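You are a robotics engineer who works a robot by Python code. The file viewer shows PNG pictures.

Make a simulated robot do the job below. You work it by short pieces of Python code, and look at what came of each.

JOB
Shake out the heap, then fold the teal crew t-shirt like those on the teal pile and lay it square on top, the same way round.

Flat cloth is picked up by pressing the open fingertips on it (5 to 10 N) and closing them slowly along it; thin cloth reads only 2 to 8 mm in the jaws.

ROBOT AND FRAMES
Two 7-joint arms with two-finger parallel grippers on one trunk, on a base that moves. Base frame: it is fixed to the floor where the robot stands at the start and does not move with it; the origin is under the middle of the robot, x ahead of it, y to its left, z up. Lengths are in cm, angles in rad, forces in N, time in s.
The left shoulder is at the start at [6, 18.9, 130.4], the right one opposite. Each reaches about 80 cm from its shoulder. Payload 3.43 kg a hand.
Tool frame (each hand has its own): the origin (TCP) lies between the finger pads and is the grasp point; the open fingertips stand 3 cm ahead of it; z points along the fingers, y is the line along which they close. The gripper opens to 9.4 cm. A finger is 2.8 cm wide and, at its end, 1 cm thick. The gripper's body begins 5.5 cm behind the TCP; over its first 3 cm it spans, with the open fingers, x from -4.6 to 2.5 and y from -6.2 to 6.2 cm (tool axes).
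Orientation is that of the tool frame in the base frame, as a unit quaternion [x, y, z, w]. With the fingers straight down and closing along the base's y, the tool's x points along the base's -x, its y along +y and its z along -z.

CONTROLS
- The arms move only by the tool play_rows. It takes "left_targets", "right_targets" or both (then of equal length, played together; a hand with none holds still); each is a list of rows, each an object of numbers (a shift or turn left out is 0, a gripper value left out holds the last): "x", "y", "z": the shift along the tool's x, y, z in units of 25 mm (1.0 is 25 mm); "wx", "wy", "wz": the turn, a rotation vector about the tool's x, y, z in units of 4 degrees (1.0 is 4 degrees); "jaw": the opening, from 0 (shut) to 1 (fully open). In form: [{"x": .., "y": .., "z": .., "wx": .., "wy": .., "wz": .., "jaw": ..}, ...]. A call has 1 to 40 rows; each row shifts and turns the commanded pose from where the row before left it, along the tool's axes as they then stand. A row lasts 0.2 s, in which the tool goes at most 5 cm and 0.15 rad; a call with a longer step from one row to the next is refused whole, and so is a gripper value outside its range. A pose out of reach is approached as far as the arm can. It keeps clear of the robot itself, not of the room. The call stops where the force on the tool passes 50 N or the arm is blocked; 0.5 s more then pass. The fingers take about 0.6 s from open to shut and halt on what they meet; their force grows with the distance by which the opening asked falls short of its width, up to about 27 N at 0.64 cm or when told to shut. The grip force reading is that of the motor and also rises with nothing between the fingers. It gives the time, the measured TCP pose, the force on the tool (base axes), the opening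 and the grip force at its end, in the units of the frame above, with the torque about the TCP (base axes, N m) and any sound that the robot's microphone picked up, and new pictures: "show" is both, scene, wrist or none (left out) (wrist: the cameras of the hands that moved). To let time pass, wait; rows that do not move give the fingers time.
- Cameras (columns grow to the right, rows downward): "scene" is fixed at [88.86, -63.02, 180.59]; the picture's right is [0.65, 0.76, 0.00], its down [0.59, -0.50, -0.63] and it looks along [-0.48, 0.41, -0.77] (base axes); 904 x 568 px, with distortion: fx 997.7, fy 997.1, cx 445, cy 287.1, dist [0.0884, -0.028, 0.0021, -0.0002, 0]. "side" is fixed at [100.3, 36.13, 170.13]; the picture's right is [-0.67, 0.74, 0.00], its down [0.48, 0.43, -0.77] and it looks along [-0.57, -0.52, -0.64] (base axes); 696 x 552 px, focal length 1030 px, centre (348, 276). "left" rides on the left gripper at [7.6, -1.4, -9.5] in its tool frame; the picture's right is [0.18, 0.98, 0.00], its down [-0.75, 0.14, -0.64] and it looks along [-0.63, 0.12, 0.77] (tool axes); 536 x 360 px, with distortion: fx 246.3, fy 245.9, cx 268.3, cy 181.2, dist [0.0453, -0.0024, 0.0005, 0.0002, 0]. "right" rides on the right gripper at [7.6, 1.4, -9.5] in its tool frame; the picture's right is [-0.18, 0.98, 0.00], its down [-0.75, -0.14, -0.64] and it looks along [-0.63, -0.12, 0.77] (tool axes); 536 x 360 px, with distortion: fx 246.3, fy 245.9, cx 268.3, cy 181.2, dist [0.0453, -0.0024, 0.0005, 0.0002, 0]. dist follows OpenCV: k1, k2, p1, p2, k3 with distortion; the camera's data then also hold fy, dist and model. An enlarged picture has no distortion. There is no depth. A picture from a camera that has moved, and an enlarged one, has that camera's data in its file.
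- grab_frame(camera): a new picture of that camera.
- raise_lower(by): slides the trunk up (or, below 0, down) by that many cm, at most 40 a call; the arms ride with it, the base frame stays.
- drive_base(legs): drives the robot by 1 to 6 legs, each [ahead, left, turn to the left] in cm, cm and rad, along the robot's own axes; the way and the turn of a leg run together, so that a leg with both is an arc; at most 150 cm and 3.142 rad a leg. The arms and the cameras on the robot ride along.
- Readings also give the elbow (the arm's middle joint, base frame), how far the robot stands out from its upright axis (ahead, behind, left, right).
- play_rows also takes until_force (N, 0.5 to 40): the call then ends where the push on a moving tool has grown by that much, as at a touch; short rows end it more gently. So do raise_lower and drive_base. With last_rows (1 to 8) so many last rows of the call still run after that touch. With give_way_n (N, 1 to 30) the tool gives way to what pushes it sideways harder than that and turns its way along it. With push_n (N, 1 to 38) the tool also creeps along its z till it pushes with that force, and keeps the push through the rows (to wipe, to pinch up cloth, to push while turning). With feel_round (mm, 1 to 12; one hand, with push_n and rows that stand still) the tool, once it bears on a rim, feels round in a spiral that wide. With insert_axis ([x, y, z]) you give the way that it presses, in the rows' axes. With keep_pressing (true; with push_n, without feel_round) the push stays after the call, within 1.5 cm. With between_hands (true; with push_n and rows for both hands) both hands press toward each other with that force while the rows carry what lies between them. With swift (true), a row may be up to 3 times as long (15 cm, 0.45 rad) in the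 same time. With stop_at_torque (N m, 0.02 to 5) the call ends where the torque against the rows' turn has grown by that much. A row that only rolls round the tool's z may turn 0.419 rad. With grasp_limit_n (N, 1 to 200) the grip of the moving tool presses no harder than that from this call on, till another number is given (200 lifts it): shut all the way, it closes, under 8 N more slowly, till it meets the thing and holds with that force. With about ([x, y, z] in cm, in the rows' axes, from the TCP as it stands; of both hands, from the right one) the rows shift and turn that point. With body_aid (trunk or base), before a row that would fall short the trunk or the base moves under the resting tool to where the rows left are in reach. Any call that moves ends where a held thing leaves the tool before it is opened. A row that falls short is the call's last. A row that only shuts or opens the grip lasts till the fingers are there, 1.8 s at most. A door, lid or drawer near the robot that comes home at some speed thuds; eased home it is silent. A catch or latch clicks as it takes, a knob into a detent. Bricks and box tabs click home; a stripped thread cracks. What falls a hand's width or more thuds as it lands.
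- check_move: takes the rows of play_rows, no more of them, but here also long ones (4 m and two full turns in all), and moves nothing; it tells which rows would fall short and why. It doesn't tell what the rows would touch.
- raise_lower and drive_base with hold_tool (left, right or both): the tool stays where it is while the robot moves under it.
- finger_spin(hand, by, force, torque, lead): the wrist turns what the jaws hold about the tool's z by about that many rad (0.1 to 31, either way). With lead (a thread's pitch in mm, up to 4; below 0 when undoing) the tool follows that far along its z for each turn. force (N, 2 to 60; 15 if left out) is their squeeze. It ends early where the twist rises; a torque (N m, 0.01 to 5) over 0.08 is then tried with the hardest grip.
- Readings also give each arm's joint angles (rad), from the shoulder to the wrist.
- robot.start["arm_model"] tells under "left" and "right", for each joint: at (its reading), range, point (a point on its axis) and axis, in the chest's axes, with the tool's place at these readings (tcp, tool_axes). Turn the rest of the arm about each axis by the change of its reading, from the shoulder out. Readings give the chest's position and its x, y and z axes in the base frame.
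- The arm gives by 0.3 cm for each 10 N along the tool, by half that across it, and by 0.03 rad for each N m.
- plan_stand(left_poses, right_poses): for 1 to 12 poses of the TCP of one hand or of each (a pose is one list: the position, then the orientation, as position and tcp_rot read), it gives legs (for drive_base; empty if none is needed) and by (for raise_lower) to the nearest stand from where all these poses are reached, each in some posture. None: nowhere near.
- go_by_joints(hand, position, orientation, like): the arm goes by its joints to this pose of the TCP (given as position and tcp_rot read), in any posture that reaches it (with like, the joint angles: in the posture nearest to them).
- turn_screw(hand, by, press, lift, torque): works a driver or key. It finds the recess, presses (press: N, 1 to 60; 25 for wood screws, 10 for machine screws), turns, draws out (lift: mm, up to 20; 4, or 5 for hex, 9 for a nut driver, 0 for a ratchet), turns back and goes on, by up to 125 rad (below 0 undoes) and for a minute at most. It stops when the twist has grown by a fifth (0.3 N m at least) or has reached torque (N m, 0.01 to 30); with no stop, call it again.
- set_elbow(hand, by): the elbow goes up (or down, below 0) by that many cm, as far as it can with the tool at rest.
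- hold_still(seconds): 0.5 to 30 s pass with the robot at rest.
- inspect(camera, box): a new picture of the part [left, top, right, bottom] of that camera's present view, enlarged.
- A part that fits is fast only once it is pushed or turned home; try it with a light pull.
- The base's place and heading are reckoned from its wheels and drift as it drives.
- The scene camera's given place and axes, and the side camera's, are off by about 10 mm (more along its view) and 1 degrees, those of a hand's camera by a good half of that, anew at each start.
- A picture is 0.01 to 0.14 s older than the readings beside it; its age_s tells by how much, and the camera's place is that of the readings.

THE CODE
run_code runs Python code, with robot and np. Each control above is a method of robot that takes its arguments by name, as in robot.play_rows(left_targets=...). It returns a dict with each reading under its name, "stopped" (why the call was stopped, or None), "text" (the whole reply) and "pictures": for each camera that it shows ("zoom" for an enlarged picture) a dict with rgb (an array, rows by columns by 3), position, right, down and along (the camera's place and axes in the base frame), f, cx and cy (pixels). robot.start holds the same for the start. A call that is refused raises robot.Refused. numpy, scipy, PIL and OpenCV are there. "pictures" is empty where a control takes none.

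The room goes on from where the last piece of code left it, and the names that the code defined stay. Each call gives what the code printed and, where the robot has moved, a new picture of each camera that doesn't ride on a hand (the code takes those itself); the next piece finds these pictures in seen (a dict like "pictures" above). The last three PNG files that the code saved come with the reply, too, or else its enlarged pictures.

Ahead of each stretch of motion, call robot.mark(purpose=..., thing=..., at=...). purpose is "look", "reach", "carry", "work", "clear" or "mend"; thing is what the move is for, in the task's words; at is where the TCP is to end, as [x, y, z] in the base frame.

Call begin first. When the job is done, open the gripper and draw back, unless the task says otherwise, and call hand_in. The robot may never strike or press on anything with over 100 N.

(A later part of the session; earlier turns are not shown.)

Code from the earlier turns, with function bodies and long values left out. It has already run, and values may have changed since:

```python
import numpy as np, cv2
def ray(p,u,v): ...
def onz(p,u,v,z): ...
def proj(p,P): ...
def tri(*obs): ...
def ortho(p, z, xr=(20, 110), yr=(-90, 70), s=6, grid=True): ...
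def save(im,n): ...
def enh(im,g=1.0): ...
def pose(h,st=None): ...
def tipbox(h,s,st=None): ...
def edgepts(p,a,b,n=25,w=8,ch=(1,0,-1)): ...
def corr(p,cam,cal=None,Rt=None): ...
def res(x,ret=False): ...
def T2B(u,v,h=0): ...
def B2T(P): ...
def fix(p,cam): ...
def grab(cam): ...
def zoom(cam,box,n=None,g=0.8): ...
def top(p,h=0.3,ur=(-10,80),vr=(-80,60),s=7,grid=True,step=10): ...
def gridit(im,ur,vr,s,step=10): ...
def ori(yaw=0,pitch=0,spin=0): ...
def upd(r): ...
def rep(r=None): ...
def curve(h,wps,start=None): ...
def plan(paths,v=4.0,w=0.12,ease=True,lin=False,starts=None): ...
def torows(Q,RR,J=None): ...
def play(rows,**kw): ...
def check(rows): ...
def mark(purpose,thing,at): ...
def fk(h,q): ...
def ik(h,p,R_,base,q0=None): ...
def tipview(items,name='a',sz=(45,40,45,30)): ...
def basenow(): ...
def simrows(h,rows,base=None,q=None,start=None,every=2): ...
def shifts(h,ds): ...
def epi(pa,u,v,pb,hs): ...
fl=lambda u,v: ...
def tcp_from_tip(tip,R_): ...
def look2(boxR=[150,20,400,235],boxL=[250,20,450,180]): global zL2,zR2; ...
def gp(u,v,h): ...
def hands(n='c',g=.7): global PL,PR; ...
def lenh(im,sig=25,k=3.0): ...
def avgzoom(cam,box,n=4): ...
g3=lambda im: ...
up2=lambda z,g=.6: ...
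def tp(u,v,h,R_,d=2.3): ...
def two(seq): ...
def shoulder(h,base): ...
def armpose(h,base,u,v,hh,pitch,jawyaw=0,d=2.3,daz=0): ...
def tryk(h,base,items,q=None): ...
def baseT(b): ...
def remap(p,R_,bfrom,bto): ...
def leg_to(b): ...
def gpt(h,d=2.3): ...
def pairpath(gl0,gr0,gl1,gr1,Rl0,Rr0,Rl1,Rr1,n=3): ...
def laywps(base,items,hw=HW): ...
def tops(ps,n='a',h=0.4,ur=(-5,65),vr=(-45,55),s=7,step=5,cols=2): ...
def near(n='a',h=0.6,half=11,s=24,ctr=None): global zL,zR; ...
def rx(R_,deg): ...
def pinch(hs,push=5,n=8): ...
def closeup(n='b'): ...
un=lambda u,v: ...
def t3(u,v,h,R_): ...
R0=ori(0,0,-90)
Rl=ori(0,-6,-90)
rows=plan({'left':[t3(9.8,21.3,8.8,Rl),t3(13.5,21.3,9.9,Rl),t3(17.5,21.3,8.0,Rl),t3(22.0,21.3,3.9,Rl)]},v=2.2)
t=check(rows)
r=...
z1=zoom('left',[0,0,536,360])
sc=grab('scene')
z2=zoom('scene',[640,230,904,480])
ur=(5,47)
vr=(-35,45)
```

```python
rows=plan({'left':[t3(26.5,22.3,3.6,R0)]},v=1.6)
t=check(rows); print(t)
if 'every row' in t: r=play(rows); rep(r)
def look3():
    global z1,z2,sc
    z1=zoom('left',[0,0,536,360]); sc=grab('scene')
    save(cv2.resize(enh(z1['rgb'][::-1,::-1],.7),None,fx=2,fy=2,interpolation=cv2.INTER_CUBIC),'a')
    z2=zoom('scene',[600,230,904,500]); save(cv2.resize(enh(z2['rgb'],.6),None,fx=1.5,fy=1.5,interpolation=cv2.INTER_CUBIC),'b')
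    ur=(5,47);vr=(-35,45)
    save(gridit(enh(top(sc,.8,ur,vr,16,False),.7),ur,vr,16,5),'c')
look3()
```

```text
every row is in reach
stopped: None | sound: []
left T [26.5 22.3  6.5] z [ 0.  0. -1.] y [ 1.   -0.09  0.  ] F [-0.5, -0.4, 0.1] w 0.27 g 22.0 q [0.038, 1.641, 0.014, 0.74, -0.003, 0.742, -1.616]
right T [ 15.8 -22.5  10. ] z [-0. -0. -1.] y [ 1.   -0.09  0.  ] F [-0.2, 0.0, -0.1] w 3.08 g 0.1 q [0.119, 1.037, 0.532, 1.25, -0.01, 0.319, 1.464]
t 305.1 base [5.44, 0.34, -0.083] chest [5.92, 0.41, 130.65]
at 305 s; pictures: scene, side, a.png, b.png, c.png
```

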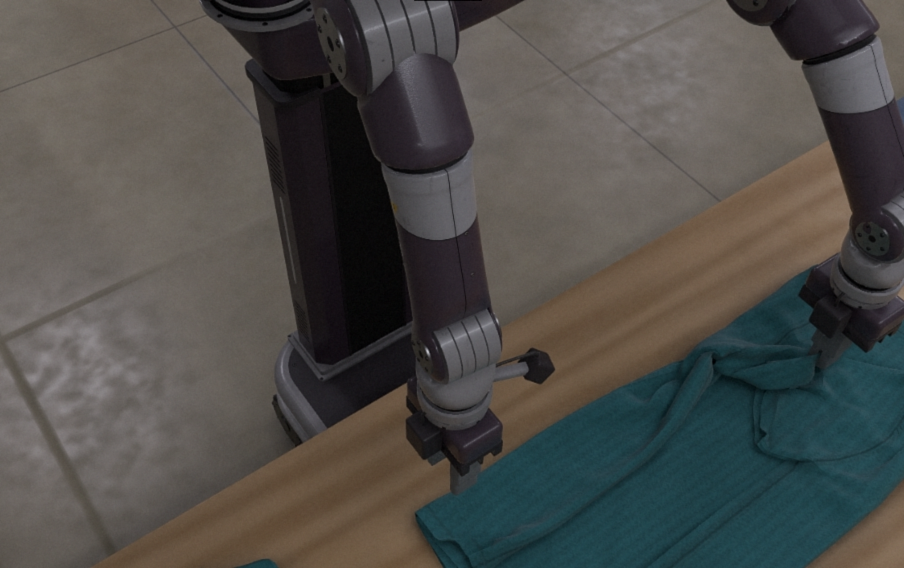

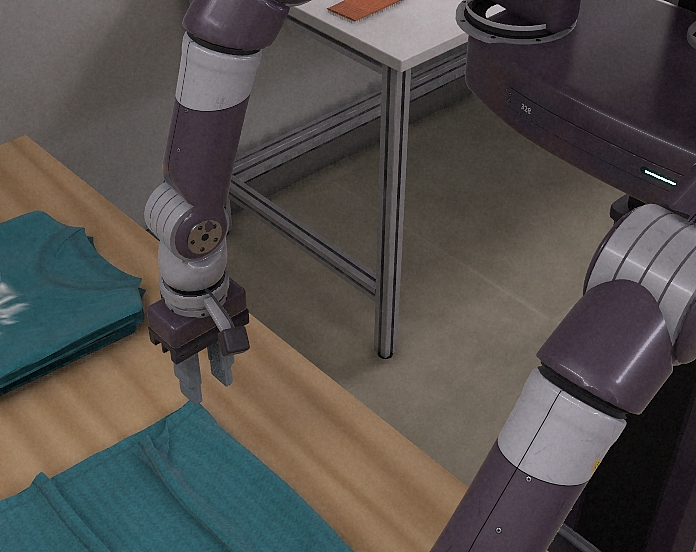

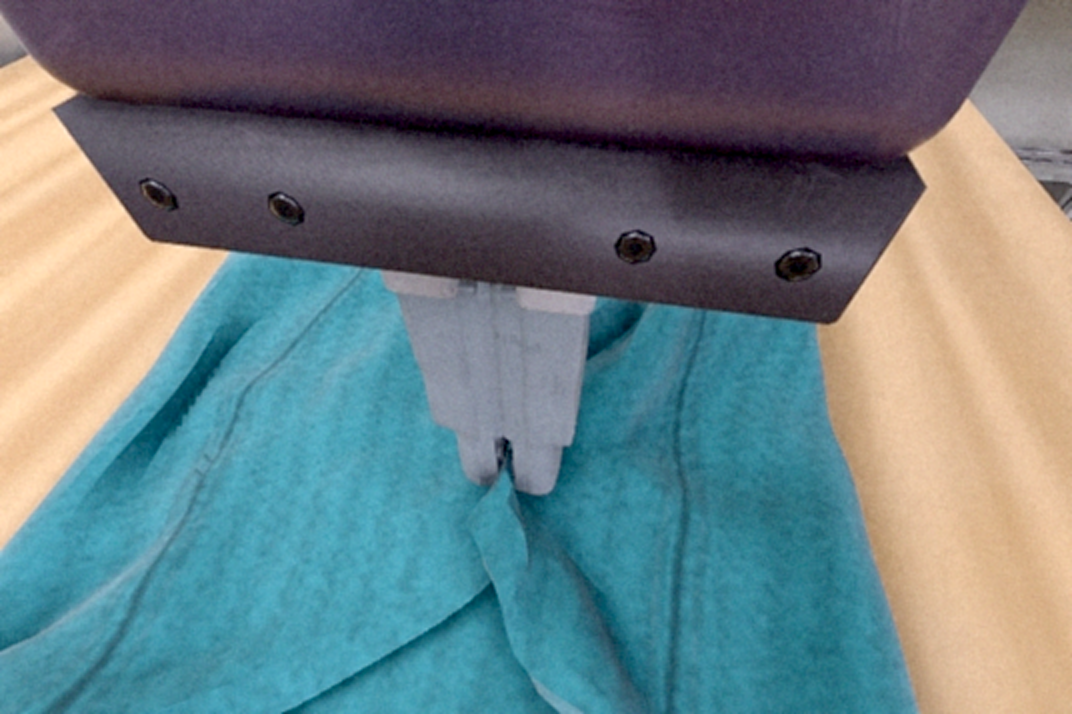

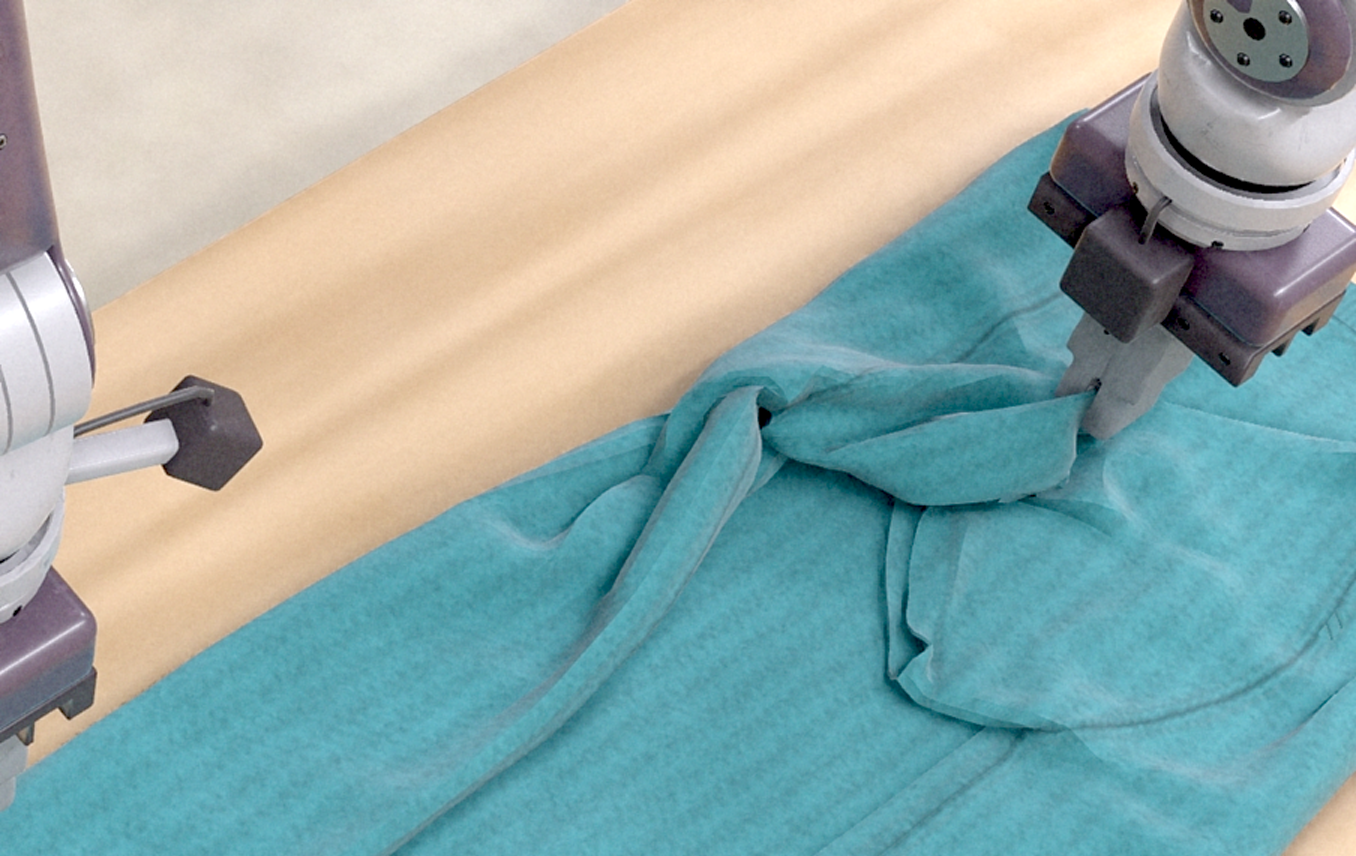

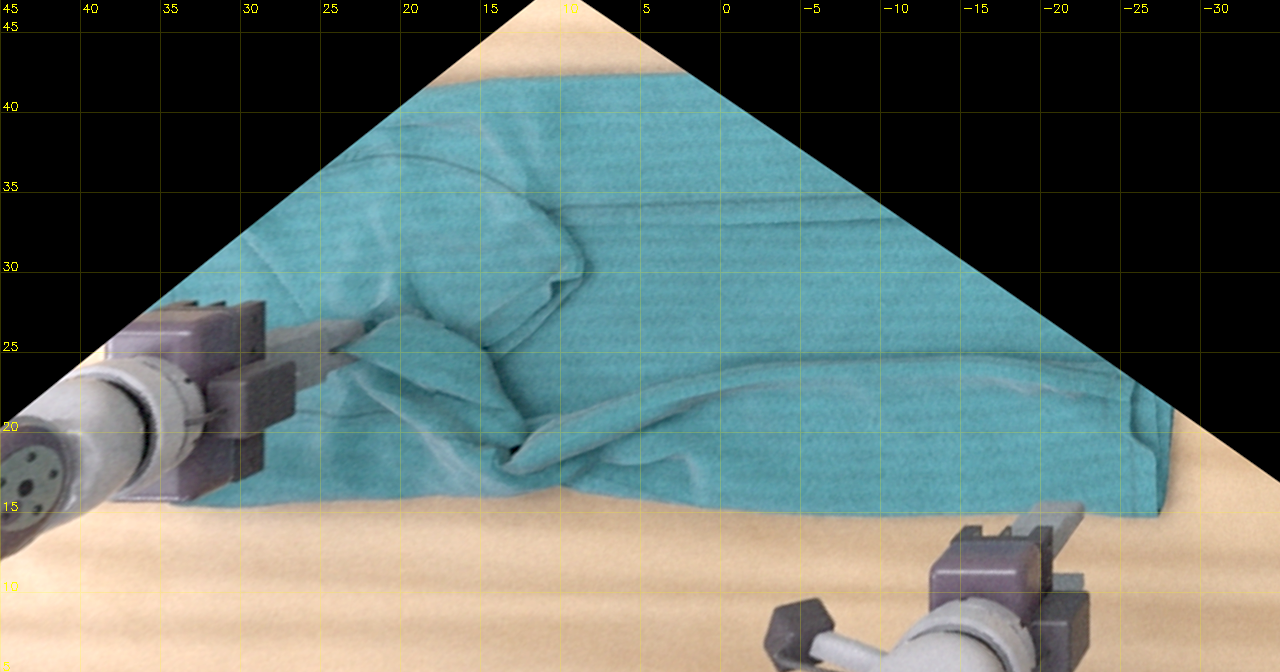

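```python
Rr=ori(0,0,-90)
rows=plan({'right':[t3(19,-10,7.5,Rr)+(0.42,),t3(22.5,1.5,5.5,Rr)+(0.5,),t3(22.8,2,3.6,Rr)+(0.5,)]},v=3.8)
t=check(rows); print(t)
if 'every row' in t:
    mark('mend','near side edge of the teal t-shirt',T2B(22.8,2,4)); r=play(rows); rep(r)
near('a',h=1.5)
```

```text
every row is in reach
stopped: None | sound: []
left T [26.5 22.4  6.5] z [ 0.  0. -1.] y [ 1.   -0.09  0.  ] F [-0.4, -0.3, 0.1] w 0.27 g 23.0 q [0.038, 1.639, 0.016, 0.744, -0.003, 0.74, -1.616]
right T [22.8  2.   6.7] z [ 0.  0. -1.] y [ 1.   -0.09 -0.  ] F [-0.1, 0.1, 0.0] w 4.6 g 0.0 q [-0.38, 1.569, 0.166, 0.649, 0.002, 0.754, 1.958]
t 308.1 base [5.44, 0.35, -0.083] chest [5.94, 0.51, 130.63]
at 308 s; pictures: scene, side, a.png
```

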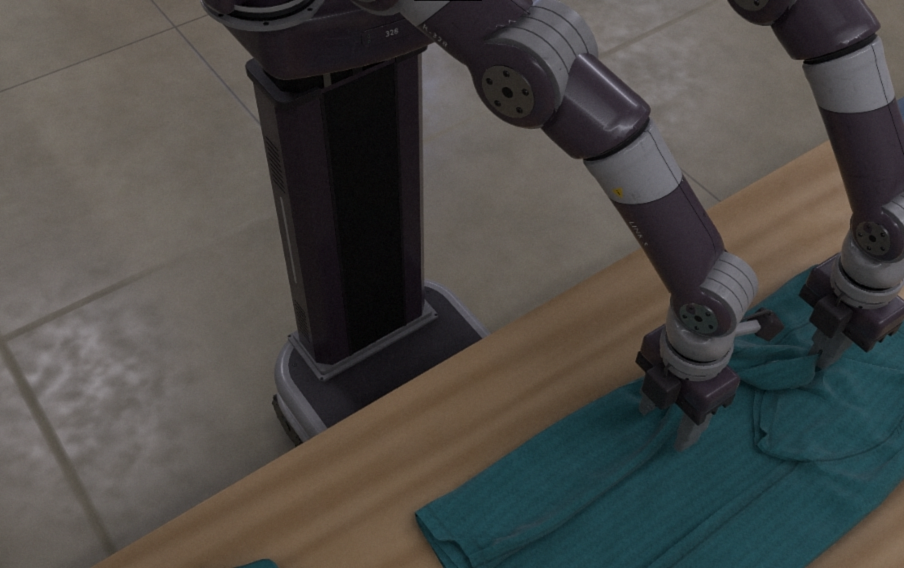

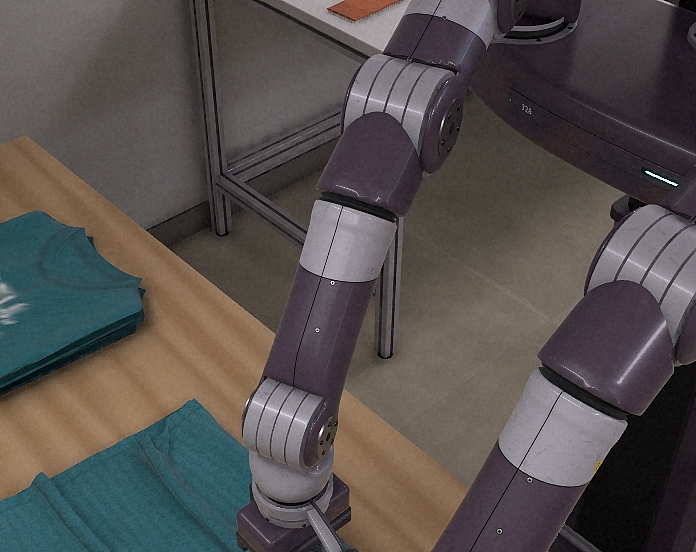

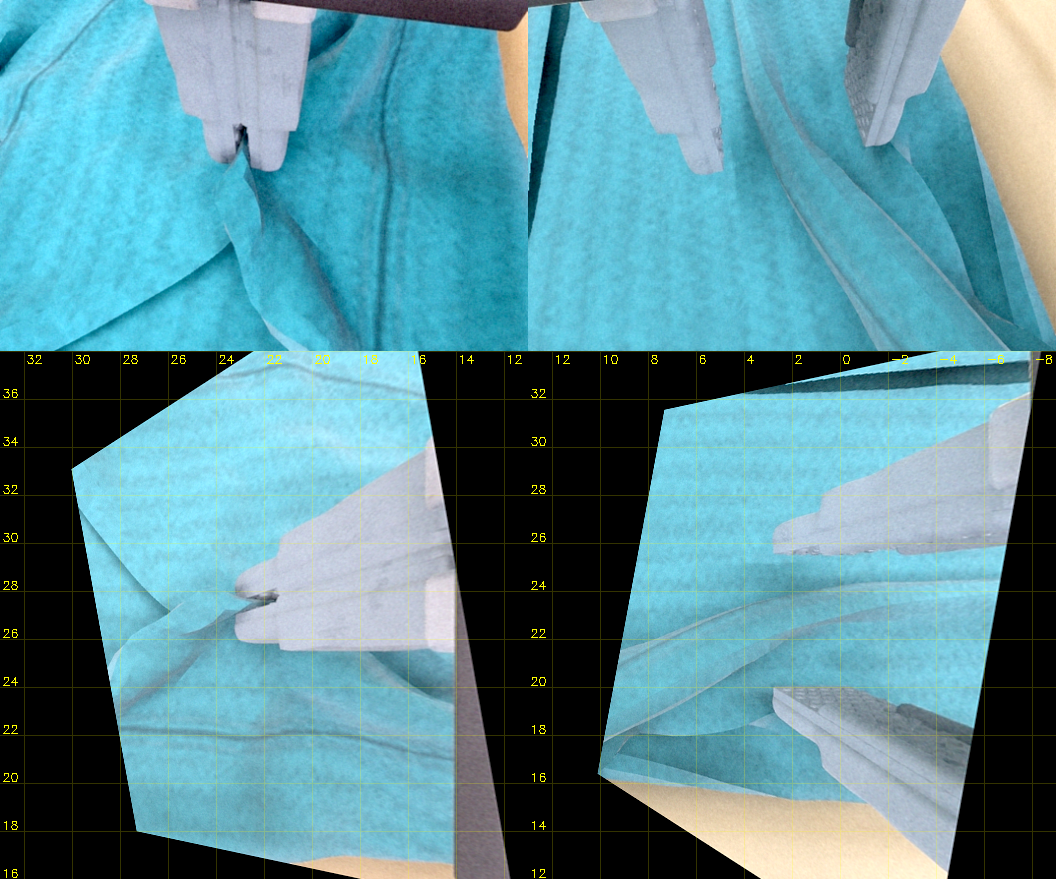

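```python
rows=plan({'right':[t3(22.8,2.3,0.95,Rr)]},v=1.5)
t=check(rows); print(t)
if 'every row' in t:
    r=play(rows); rep(r)
    r=play({'right':[{'jaw':j} for j in (0.37,0.25,0.12,0.0)]+[{}]}); rep(r)
closeup('b')
```

```text
every row is in reach
stopped: None | sound: []
left T [26.5 22.4  6.5] z [ 0.  0. -1.] y [ 1.   -0.09  0.  ] F [-0.3, -0.4, 0.1] w 0.27 g 21.9 q [0.038, 1.639, 0.016, 0.744, -0.003, 0.74, -1.616]
right T [22.8  2.3  3.9] z [ 0. -0. -1.] y [ 1.   -0.09  0.  ] F [0.0, -0.4, 0.2] w 4.6 g 0.2 q [-0.389, 1.738, 0.079, 0.515, -0.009, 0.808, 1.974]
t 309.4 base [5.44, 0.34, -0.083] chest [5.93, 0.51, 130.63]
stopped: None | sound: []
left T [26.5 22.4  6.5] z [ 0.  0. -1.] y [ 1.   -0.09  0.  ] F [-0.4, -0.3, 0.2] w 0.27 g 22.3 q [0.038, 1.639, 0.016, 0.742, -0.003, 0.74, -1.616]
right T [22.8  2.3  3.9] z [-0. -0. -1.] y [ 1.   -0.09 -0.  ] F [-0.3, 0.3, 1.2] w 0.31 g 7.0 q [-0.387, 1.742, 0.073, 0.51, -0.003, 0.815, 1.969]
t 316.3 base [5.44, 0.34, -0.083] chest [5.92, 0.52, 130.63]
at 316 s; pictures: scene, side, b.png
```

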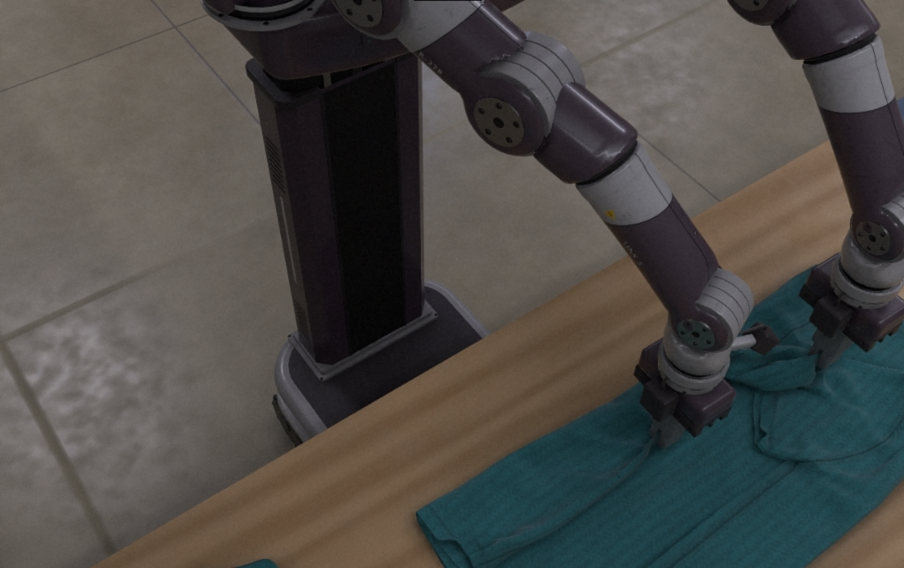

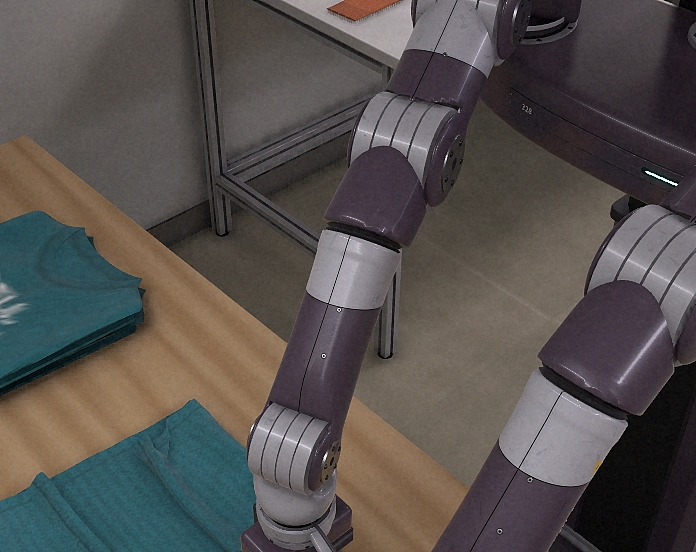

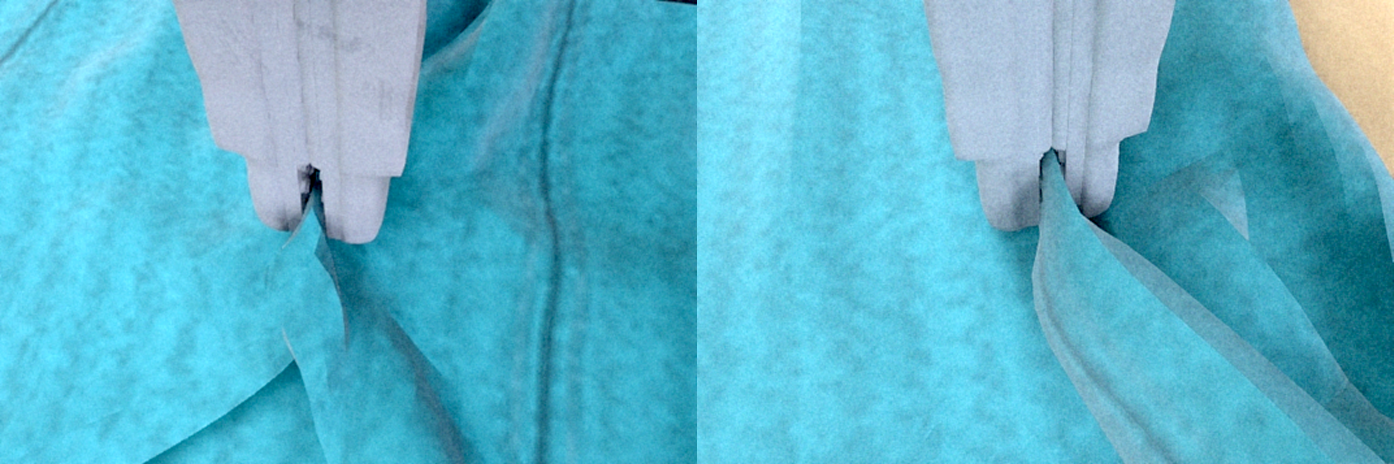

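```python
Rl=ori(0,-5,-90)
rows=plan({'left':[t3(21.5,22.1,7.4,R0),t3(14.5,21.9,10.2,R0),t3(7.8,21.8,7.2,Rl)],'right':[t3(19.6,2.3,4.4,Rr),t3(14.7,2.3,7.0,Rr),t3(9.8,2.3,5.0,Rr)]},v=2.6)
t=check(rows); print(t)
if 'every row' in t:
    mark('mend','near side fold of the teal t-shirt',T2B(8,21.8,10.2)); r=play(rows); rep(r)
look3(); hands('a')
```

```text
every row is in reach
stopped: None | sound: []
left T [ 8.  21.8 10.3] z [-0.09  0.01 -1.  ] y [ 0.99 -0.09 -0.09] F [0.0, 0.0, 0.0] w 0.27 g 22.8 q [0.044, 1.007, 0.449, 1.588, -0.021, 0.183, -1.602]
right T [9.7 2.3 8. ] z [-0.    0.01 -1.  ] y [ 1.   -0.09 -0.  ] F [-0.1, 0.0, -0.4] w 0.31 g 7.4 q [-0.508, 1.07, 0.572, 1.211, 0.016, 0.284, 2.072]
t 319.5 base [5.44, 0.34, -0.083] chest [5.85, 0.52, 130.65]
at 320 s; pictures: scene, side, b.png, c.png, a.png
```

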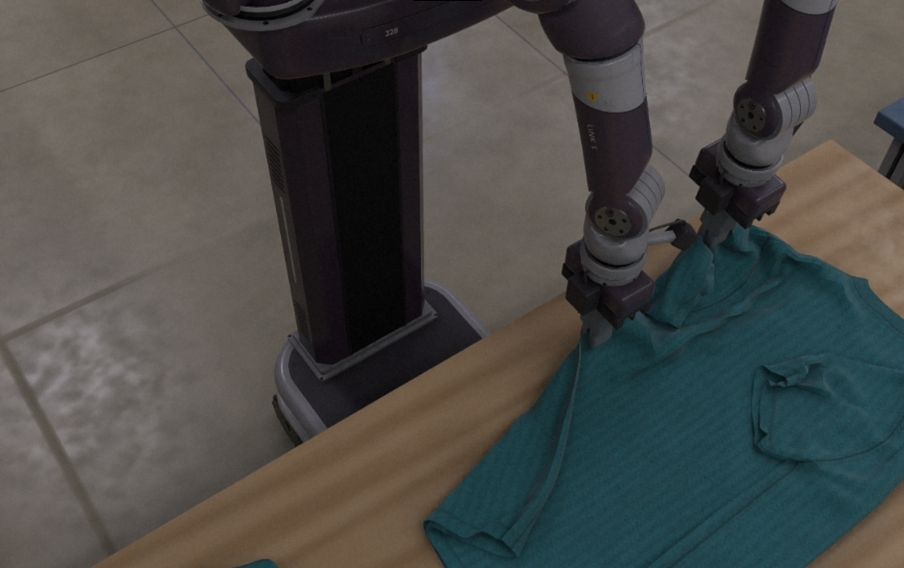

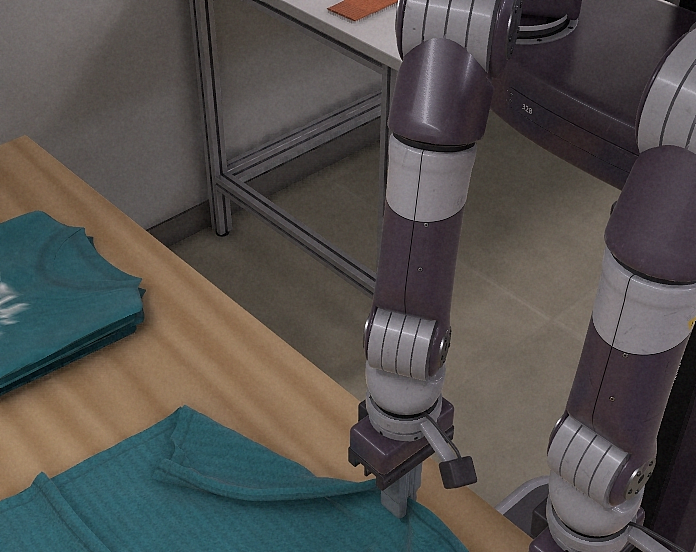

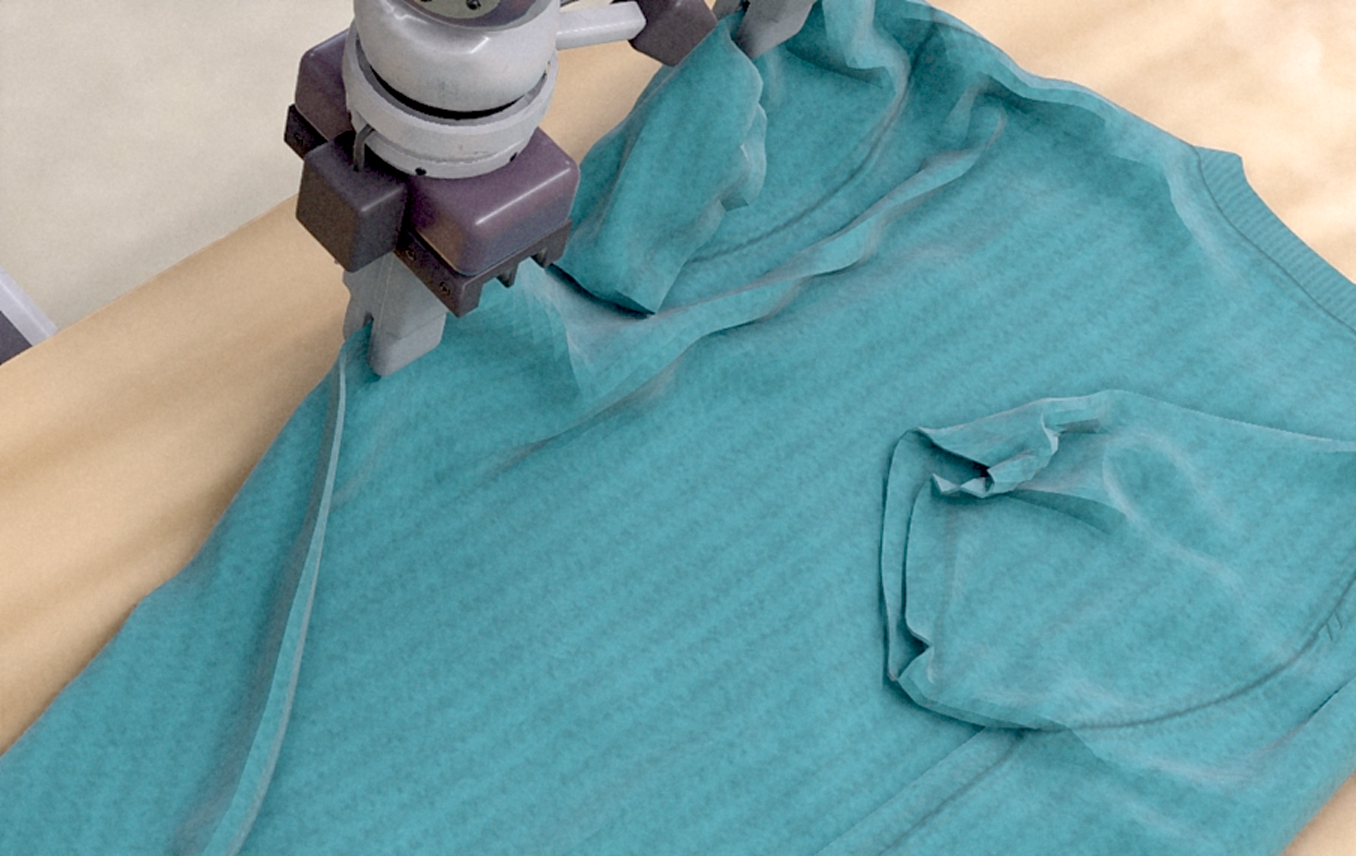

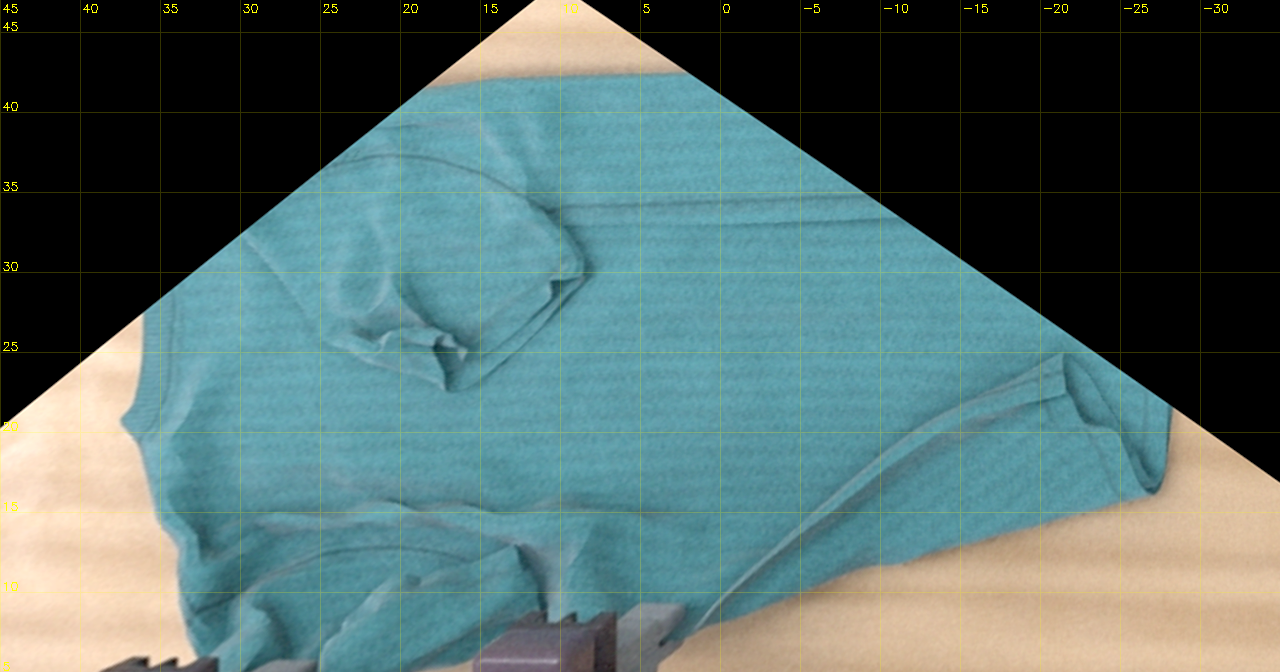

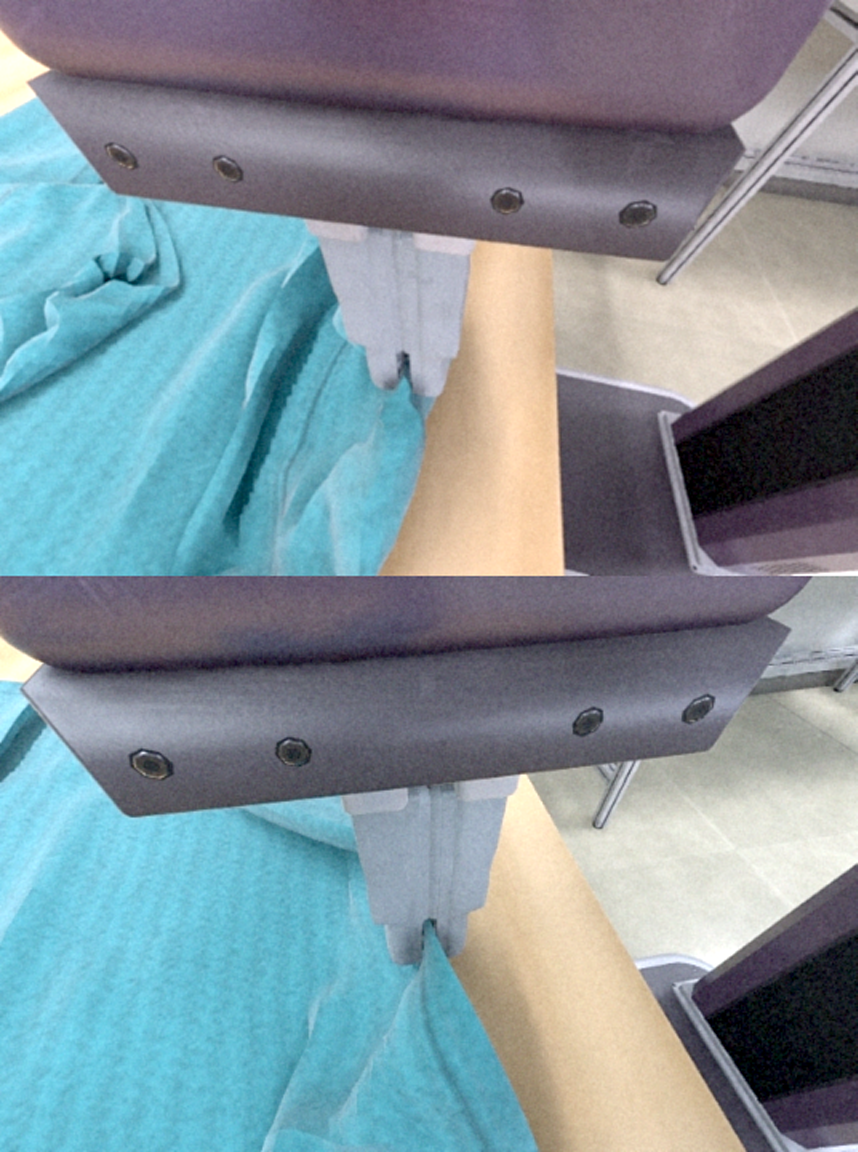

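```python
rows=plan({'left':[t3(10.5,21.8,9.0,Rl),t3(14.2,21.8,10.0,R0),t3(18.5,21.8,8.0,R0),t3(24.0,21.9,3.4,R0)],'right':[t3(11.8,2.2,6.2,Rr),t3(14.5,2.0,6.7,Rr),t3(17.2,1.8,5.2,Rr),t3(20.6,1.7,2.3,Rr)]},v=2.3)
t=check(rows); print(t)
if 'every row' in t:
    mark('mend','near side fold of the teal t-shirt',T2B(24,21.9,6.4)); r=play(rows); rep(r)
look3(); hands('a')
```

```text
every row is in reach
stopped: None | sound: []
left T [24.1 21.9  6.4] z [-0.01  0.   -1.  ] y [ 1.   -0.09 -0.01] F [-0.3, 0.3, 0.0] w 0.27 g 22.4 q [0.031, 1.506, 0.129, 0.89, -0.002, 0.62, -1.611]
right T [20.7  1.8  5.3] z [ 0.01 -0.01 -1.  ] y [ 1.   -0.09  0.01] F [-0.3, 0.1, -0.2] w 0.31 g 6.8 q [-0.396, 1.501, 0.257, 0.73, -0.012, 0.649, 1.986]
t 321.9 base [5.44, 0.34, -0.083] chest [5.94, 0.52, 130.64]
at 322 s; pictures: scene, side, b.png, c.png, a.png
```

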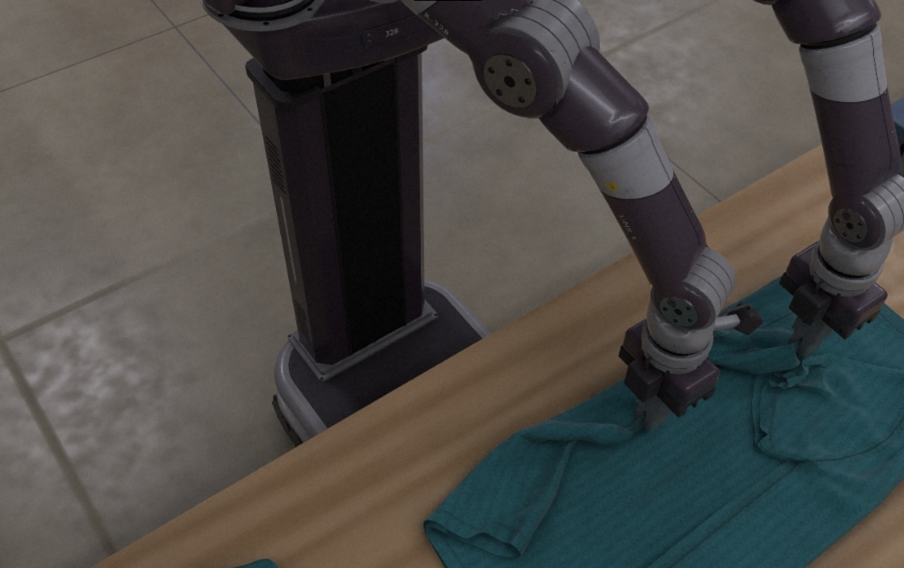

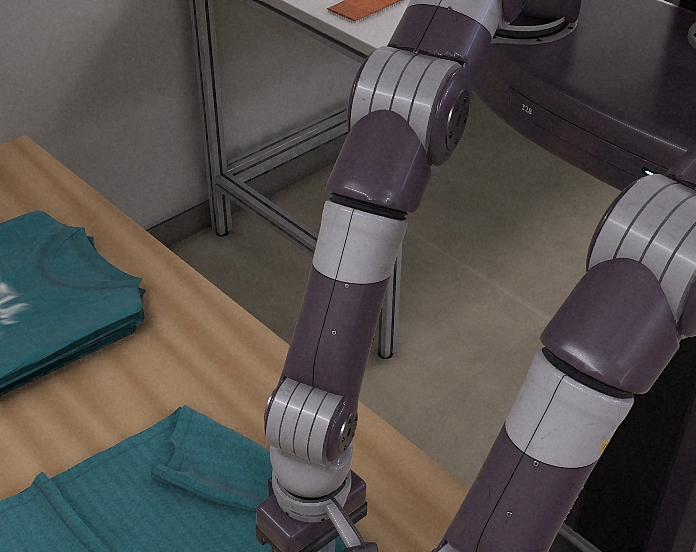

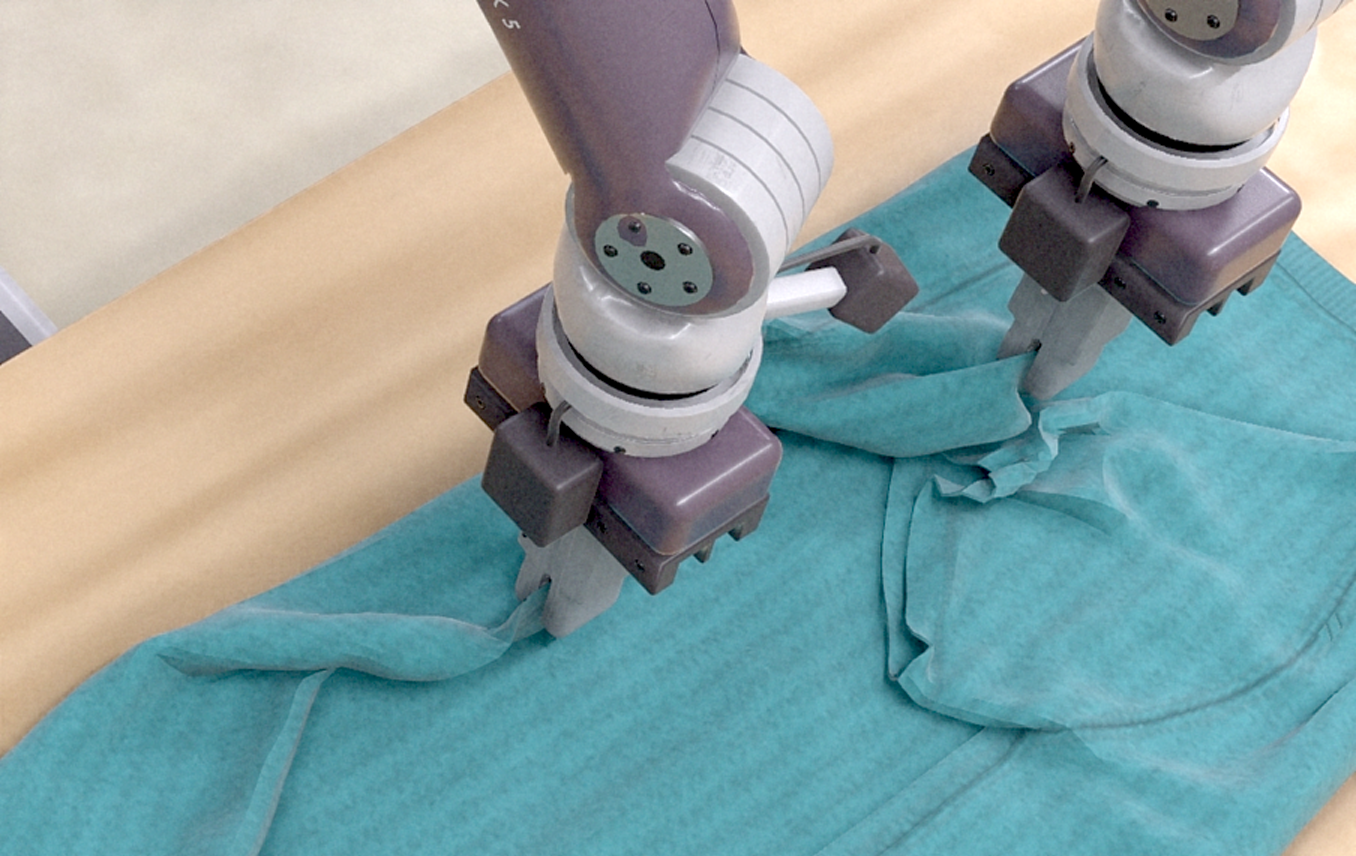

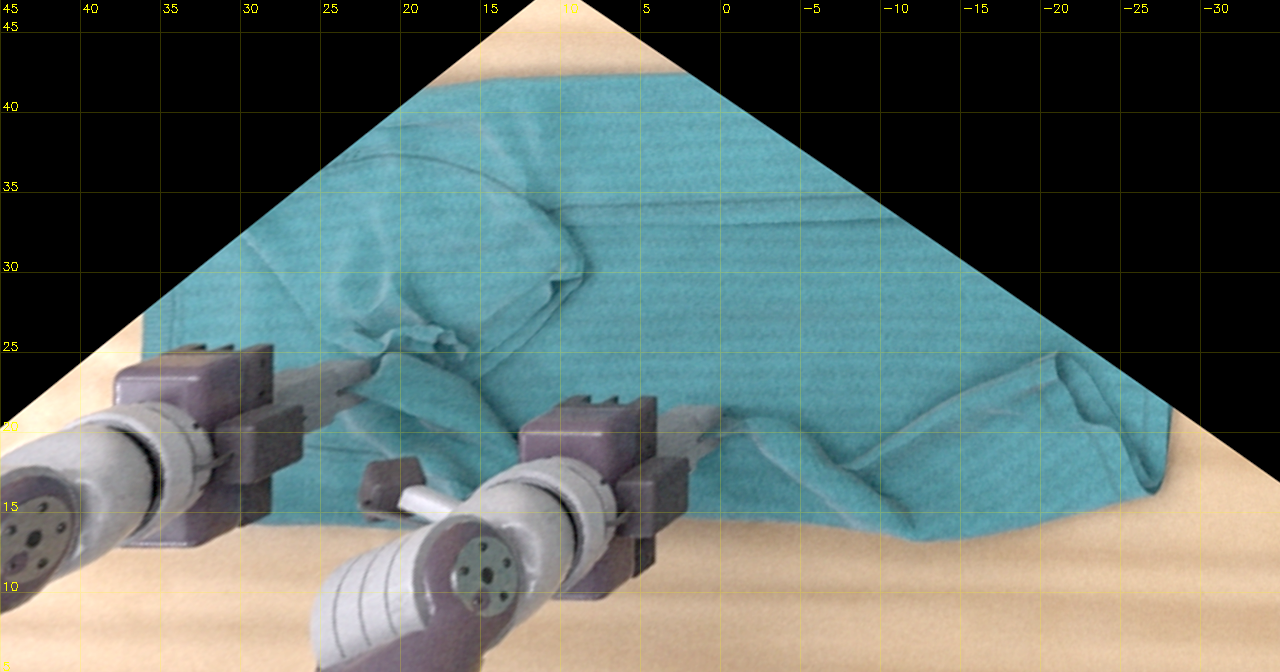

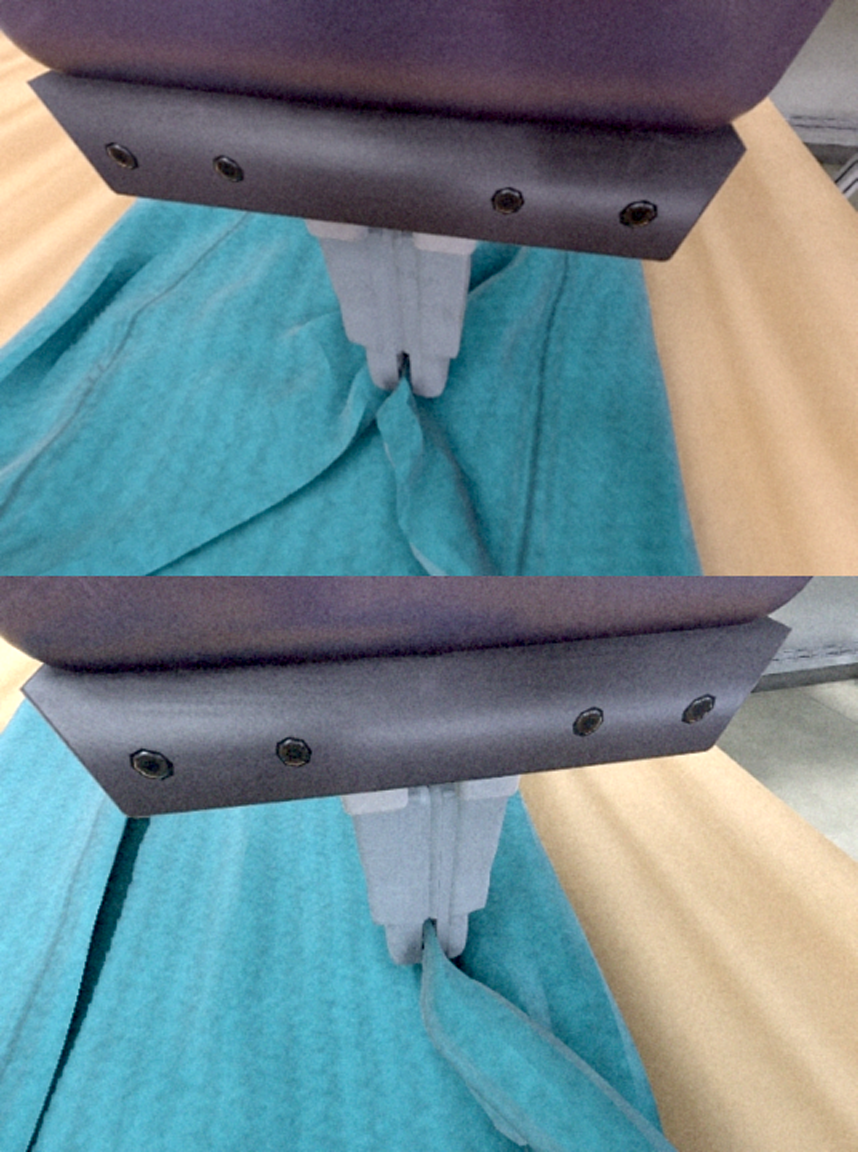

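```python
r=play(plan({'right':[t3(21.2,1.6,1.6,Rr)]},v=1.2))
mark('clear','near side edge of the teal t-shirt',T2B(22,0,8))
r=play({'right':[{'jaw':0.18},{'jaw':0.33},{}]})
rows=plan({'right':[t3(22.3,1.4,3.2,Rr)+(0.33,),t3(22.8,-2,5.8,Rr)+(0.4,),t3(23.6,-15,5.8,Rr)+(0.5,),t3(23.8,-19.8,3.6,Rr)+(0.52,)]},v=3.5)
t=check(rows); print(t)
if 'every row' in t:
    mark('mend','hem corner of the near flap',T2B(23.8,-19.8,4)); r=play(rows); rep(r)
look3(); near('a',h=1.2)
```

```text
every row is in reach
stopped: None | sound: []
left T [24.1 21.8  6.4] z [-0.  0. -1.] y [ 1.   -0.09 -0.  ] F [-0.3, 0.2, 0.2] w 0.27 g 22.4 q [0.031, 1.503, 0.131, 0.894, -0.002, 0.614, -1.609]
right T [ 23.9 -19.8   6.6] z [ 0.  0. -1.] y [ 1.   -0.09  0.  ] F [0.1, 0.0, -0.2] w 4.91 g 0.0 q [0.049, 1.41, 0.307, 0.808, 0.005, 0.611, 1.522]
t 327.2 base [5.44, 0.34, -0.083] chest [5.92, 0.42, 130.66]
at 327 s; pictures: scene, side, b.png, c.png, a.png
```

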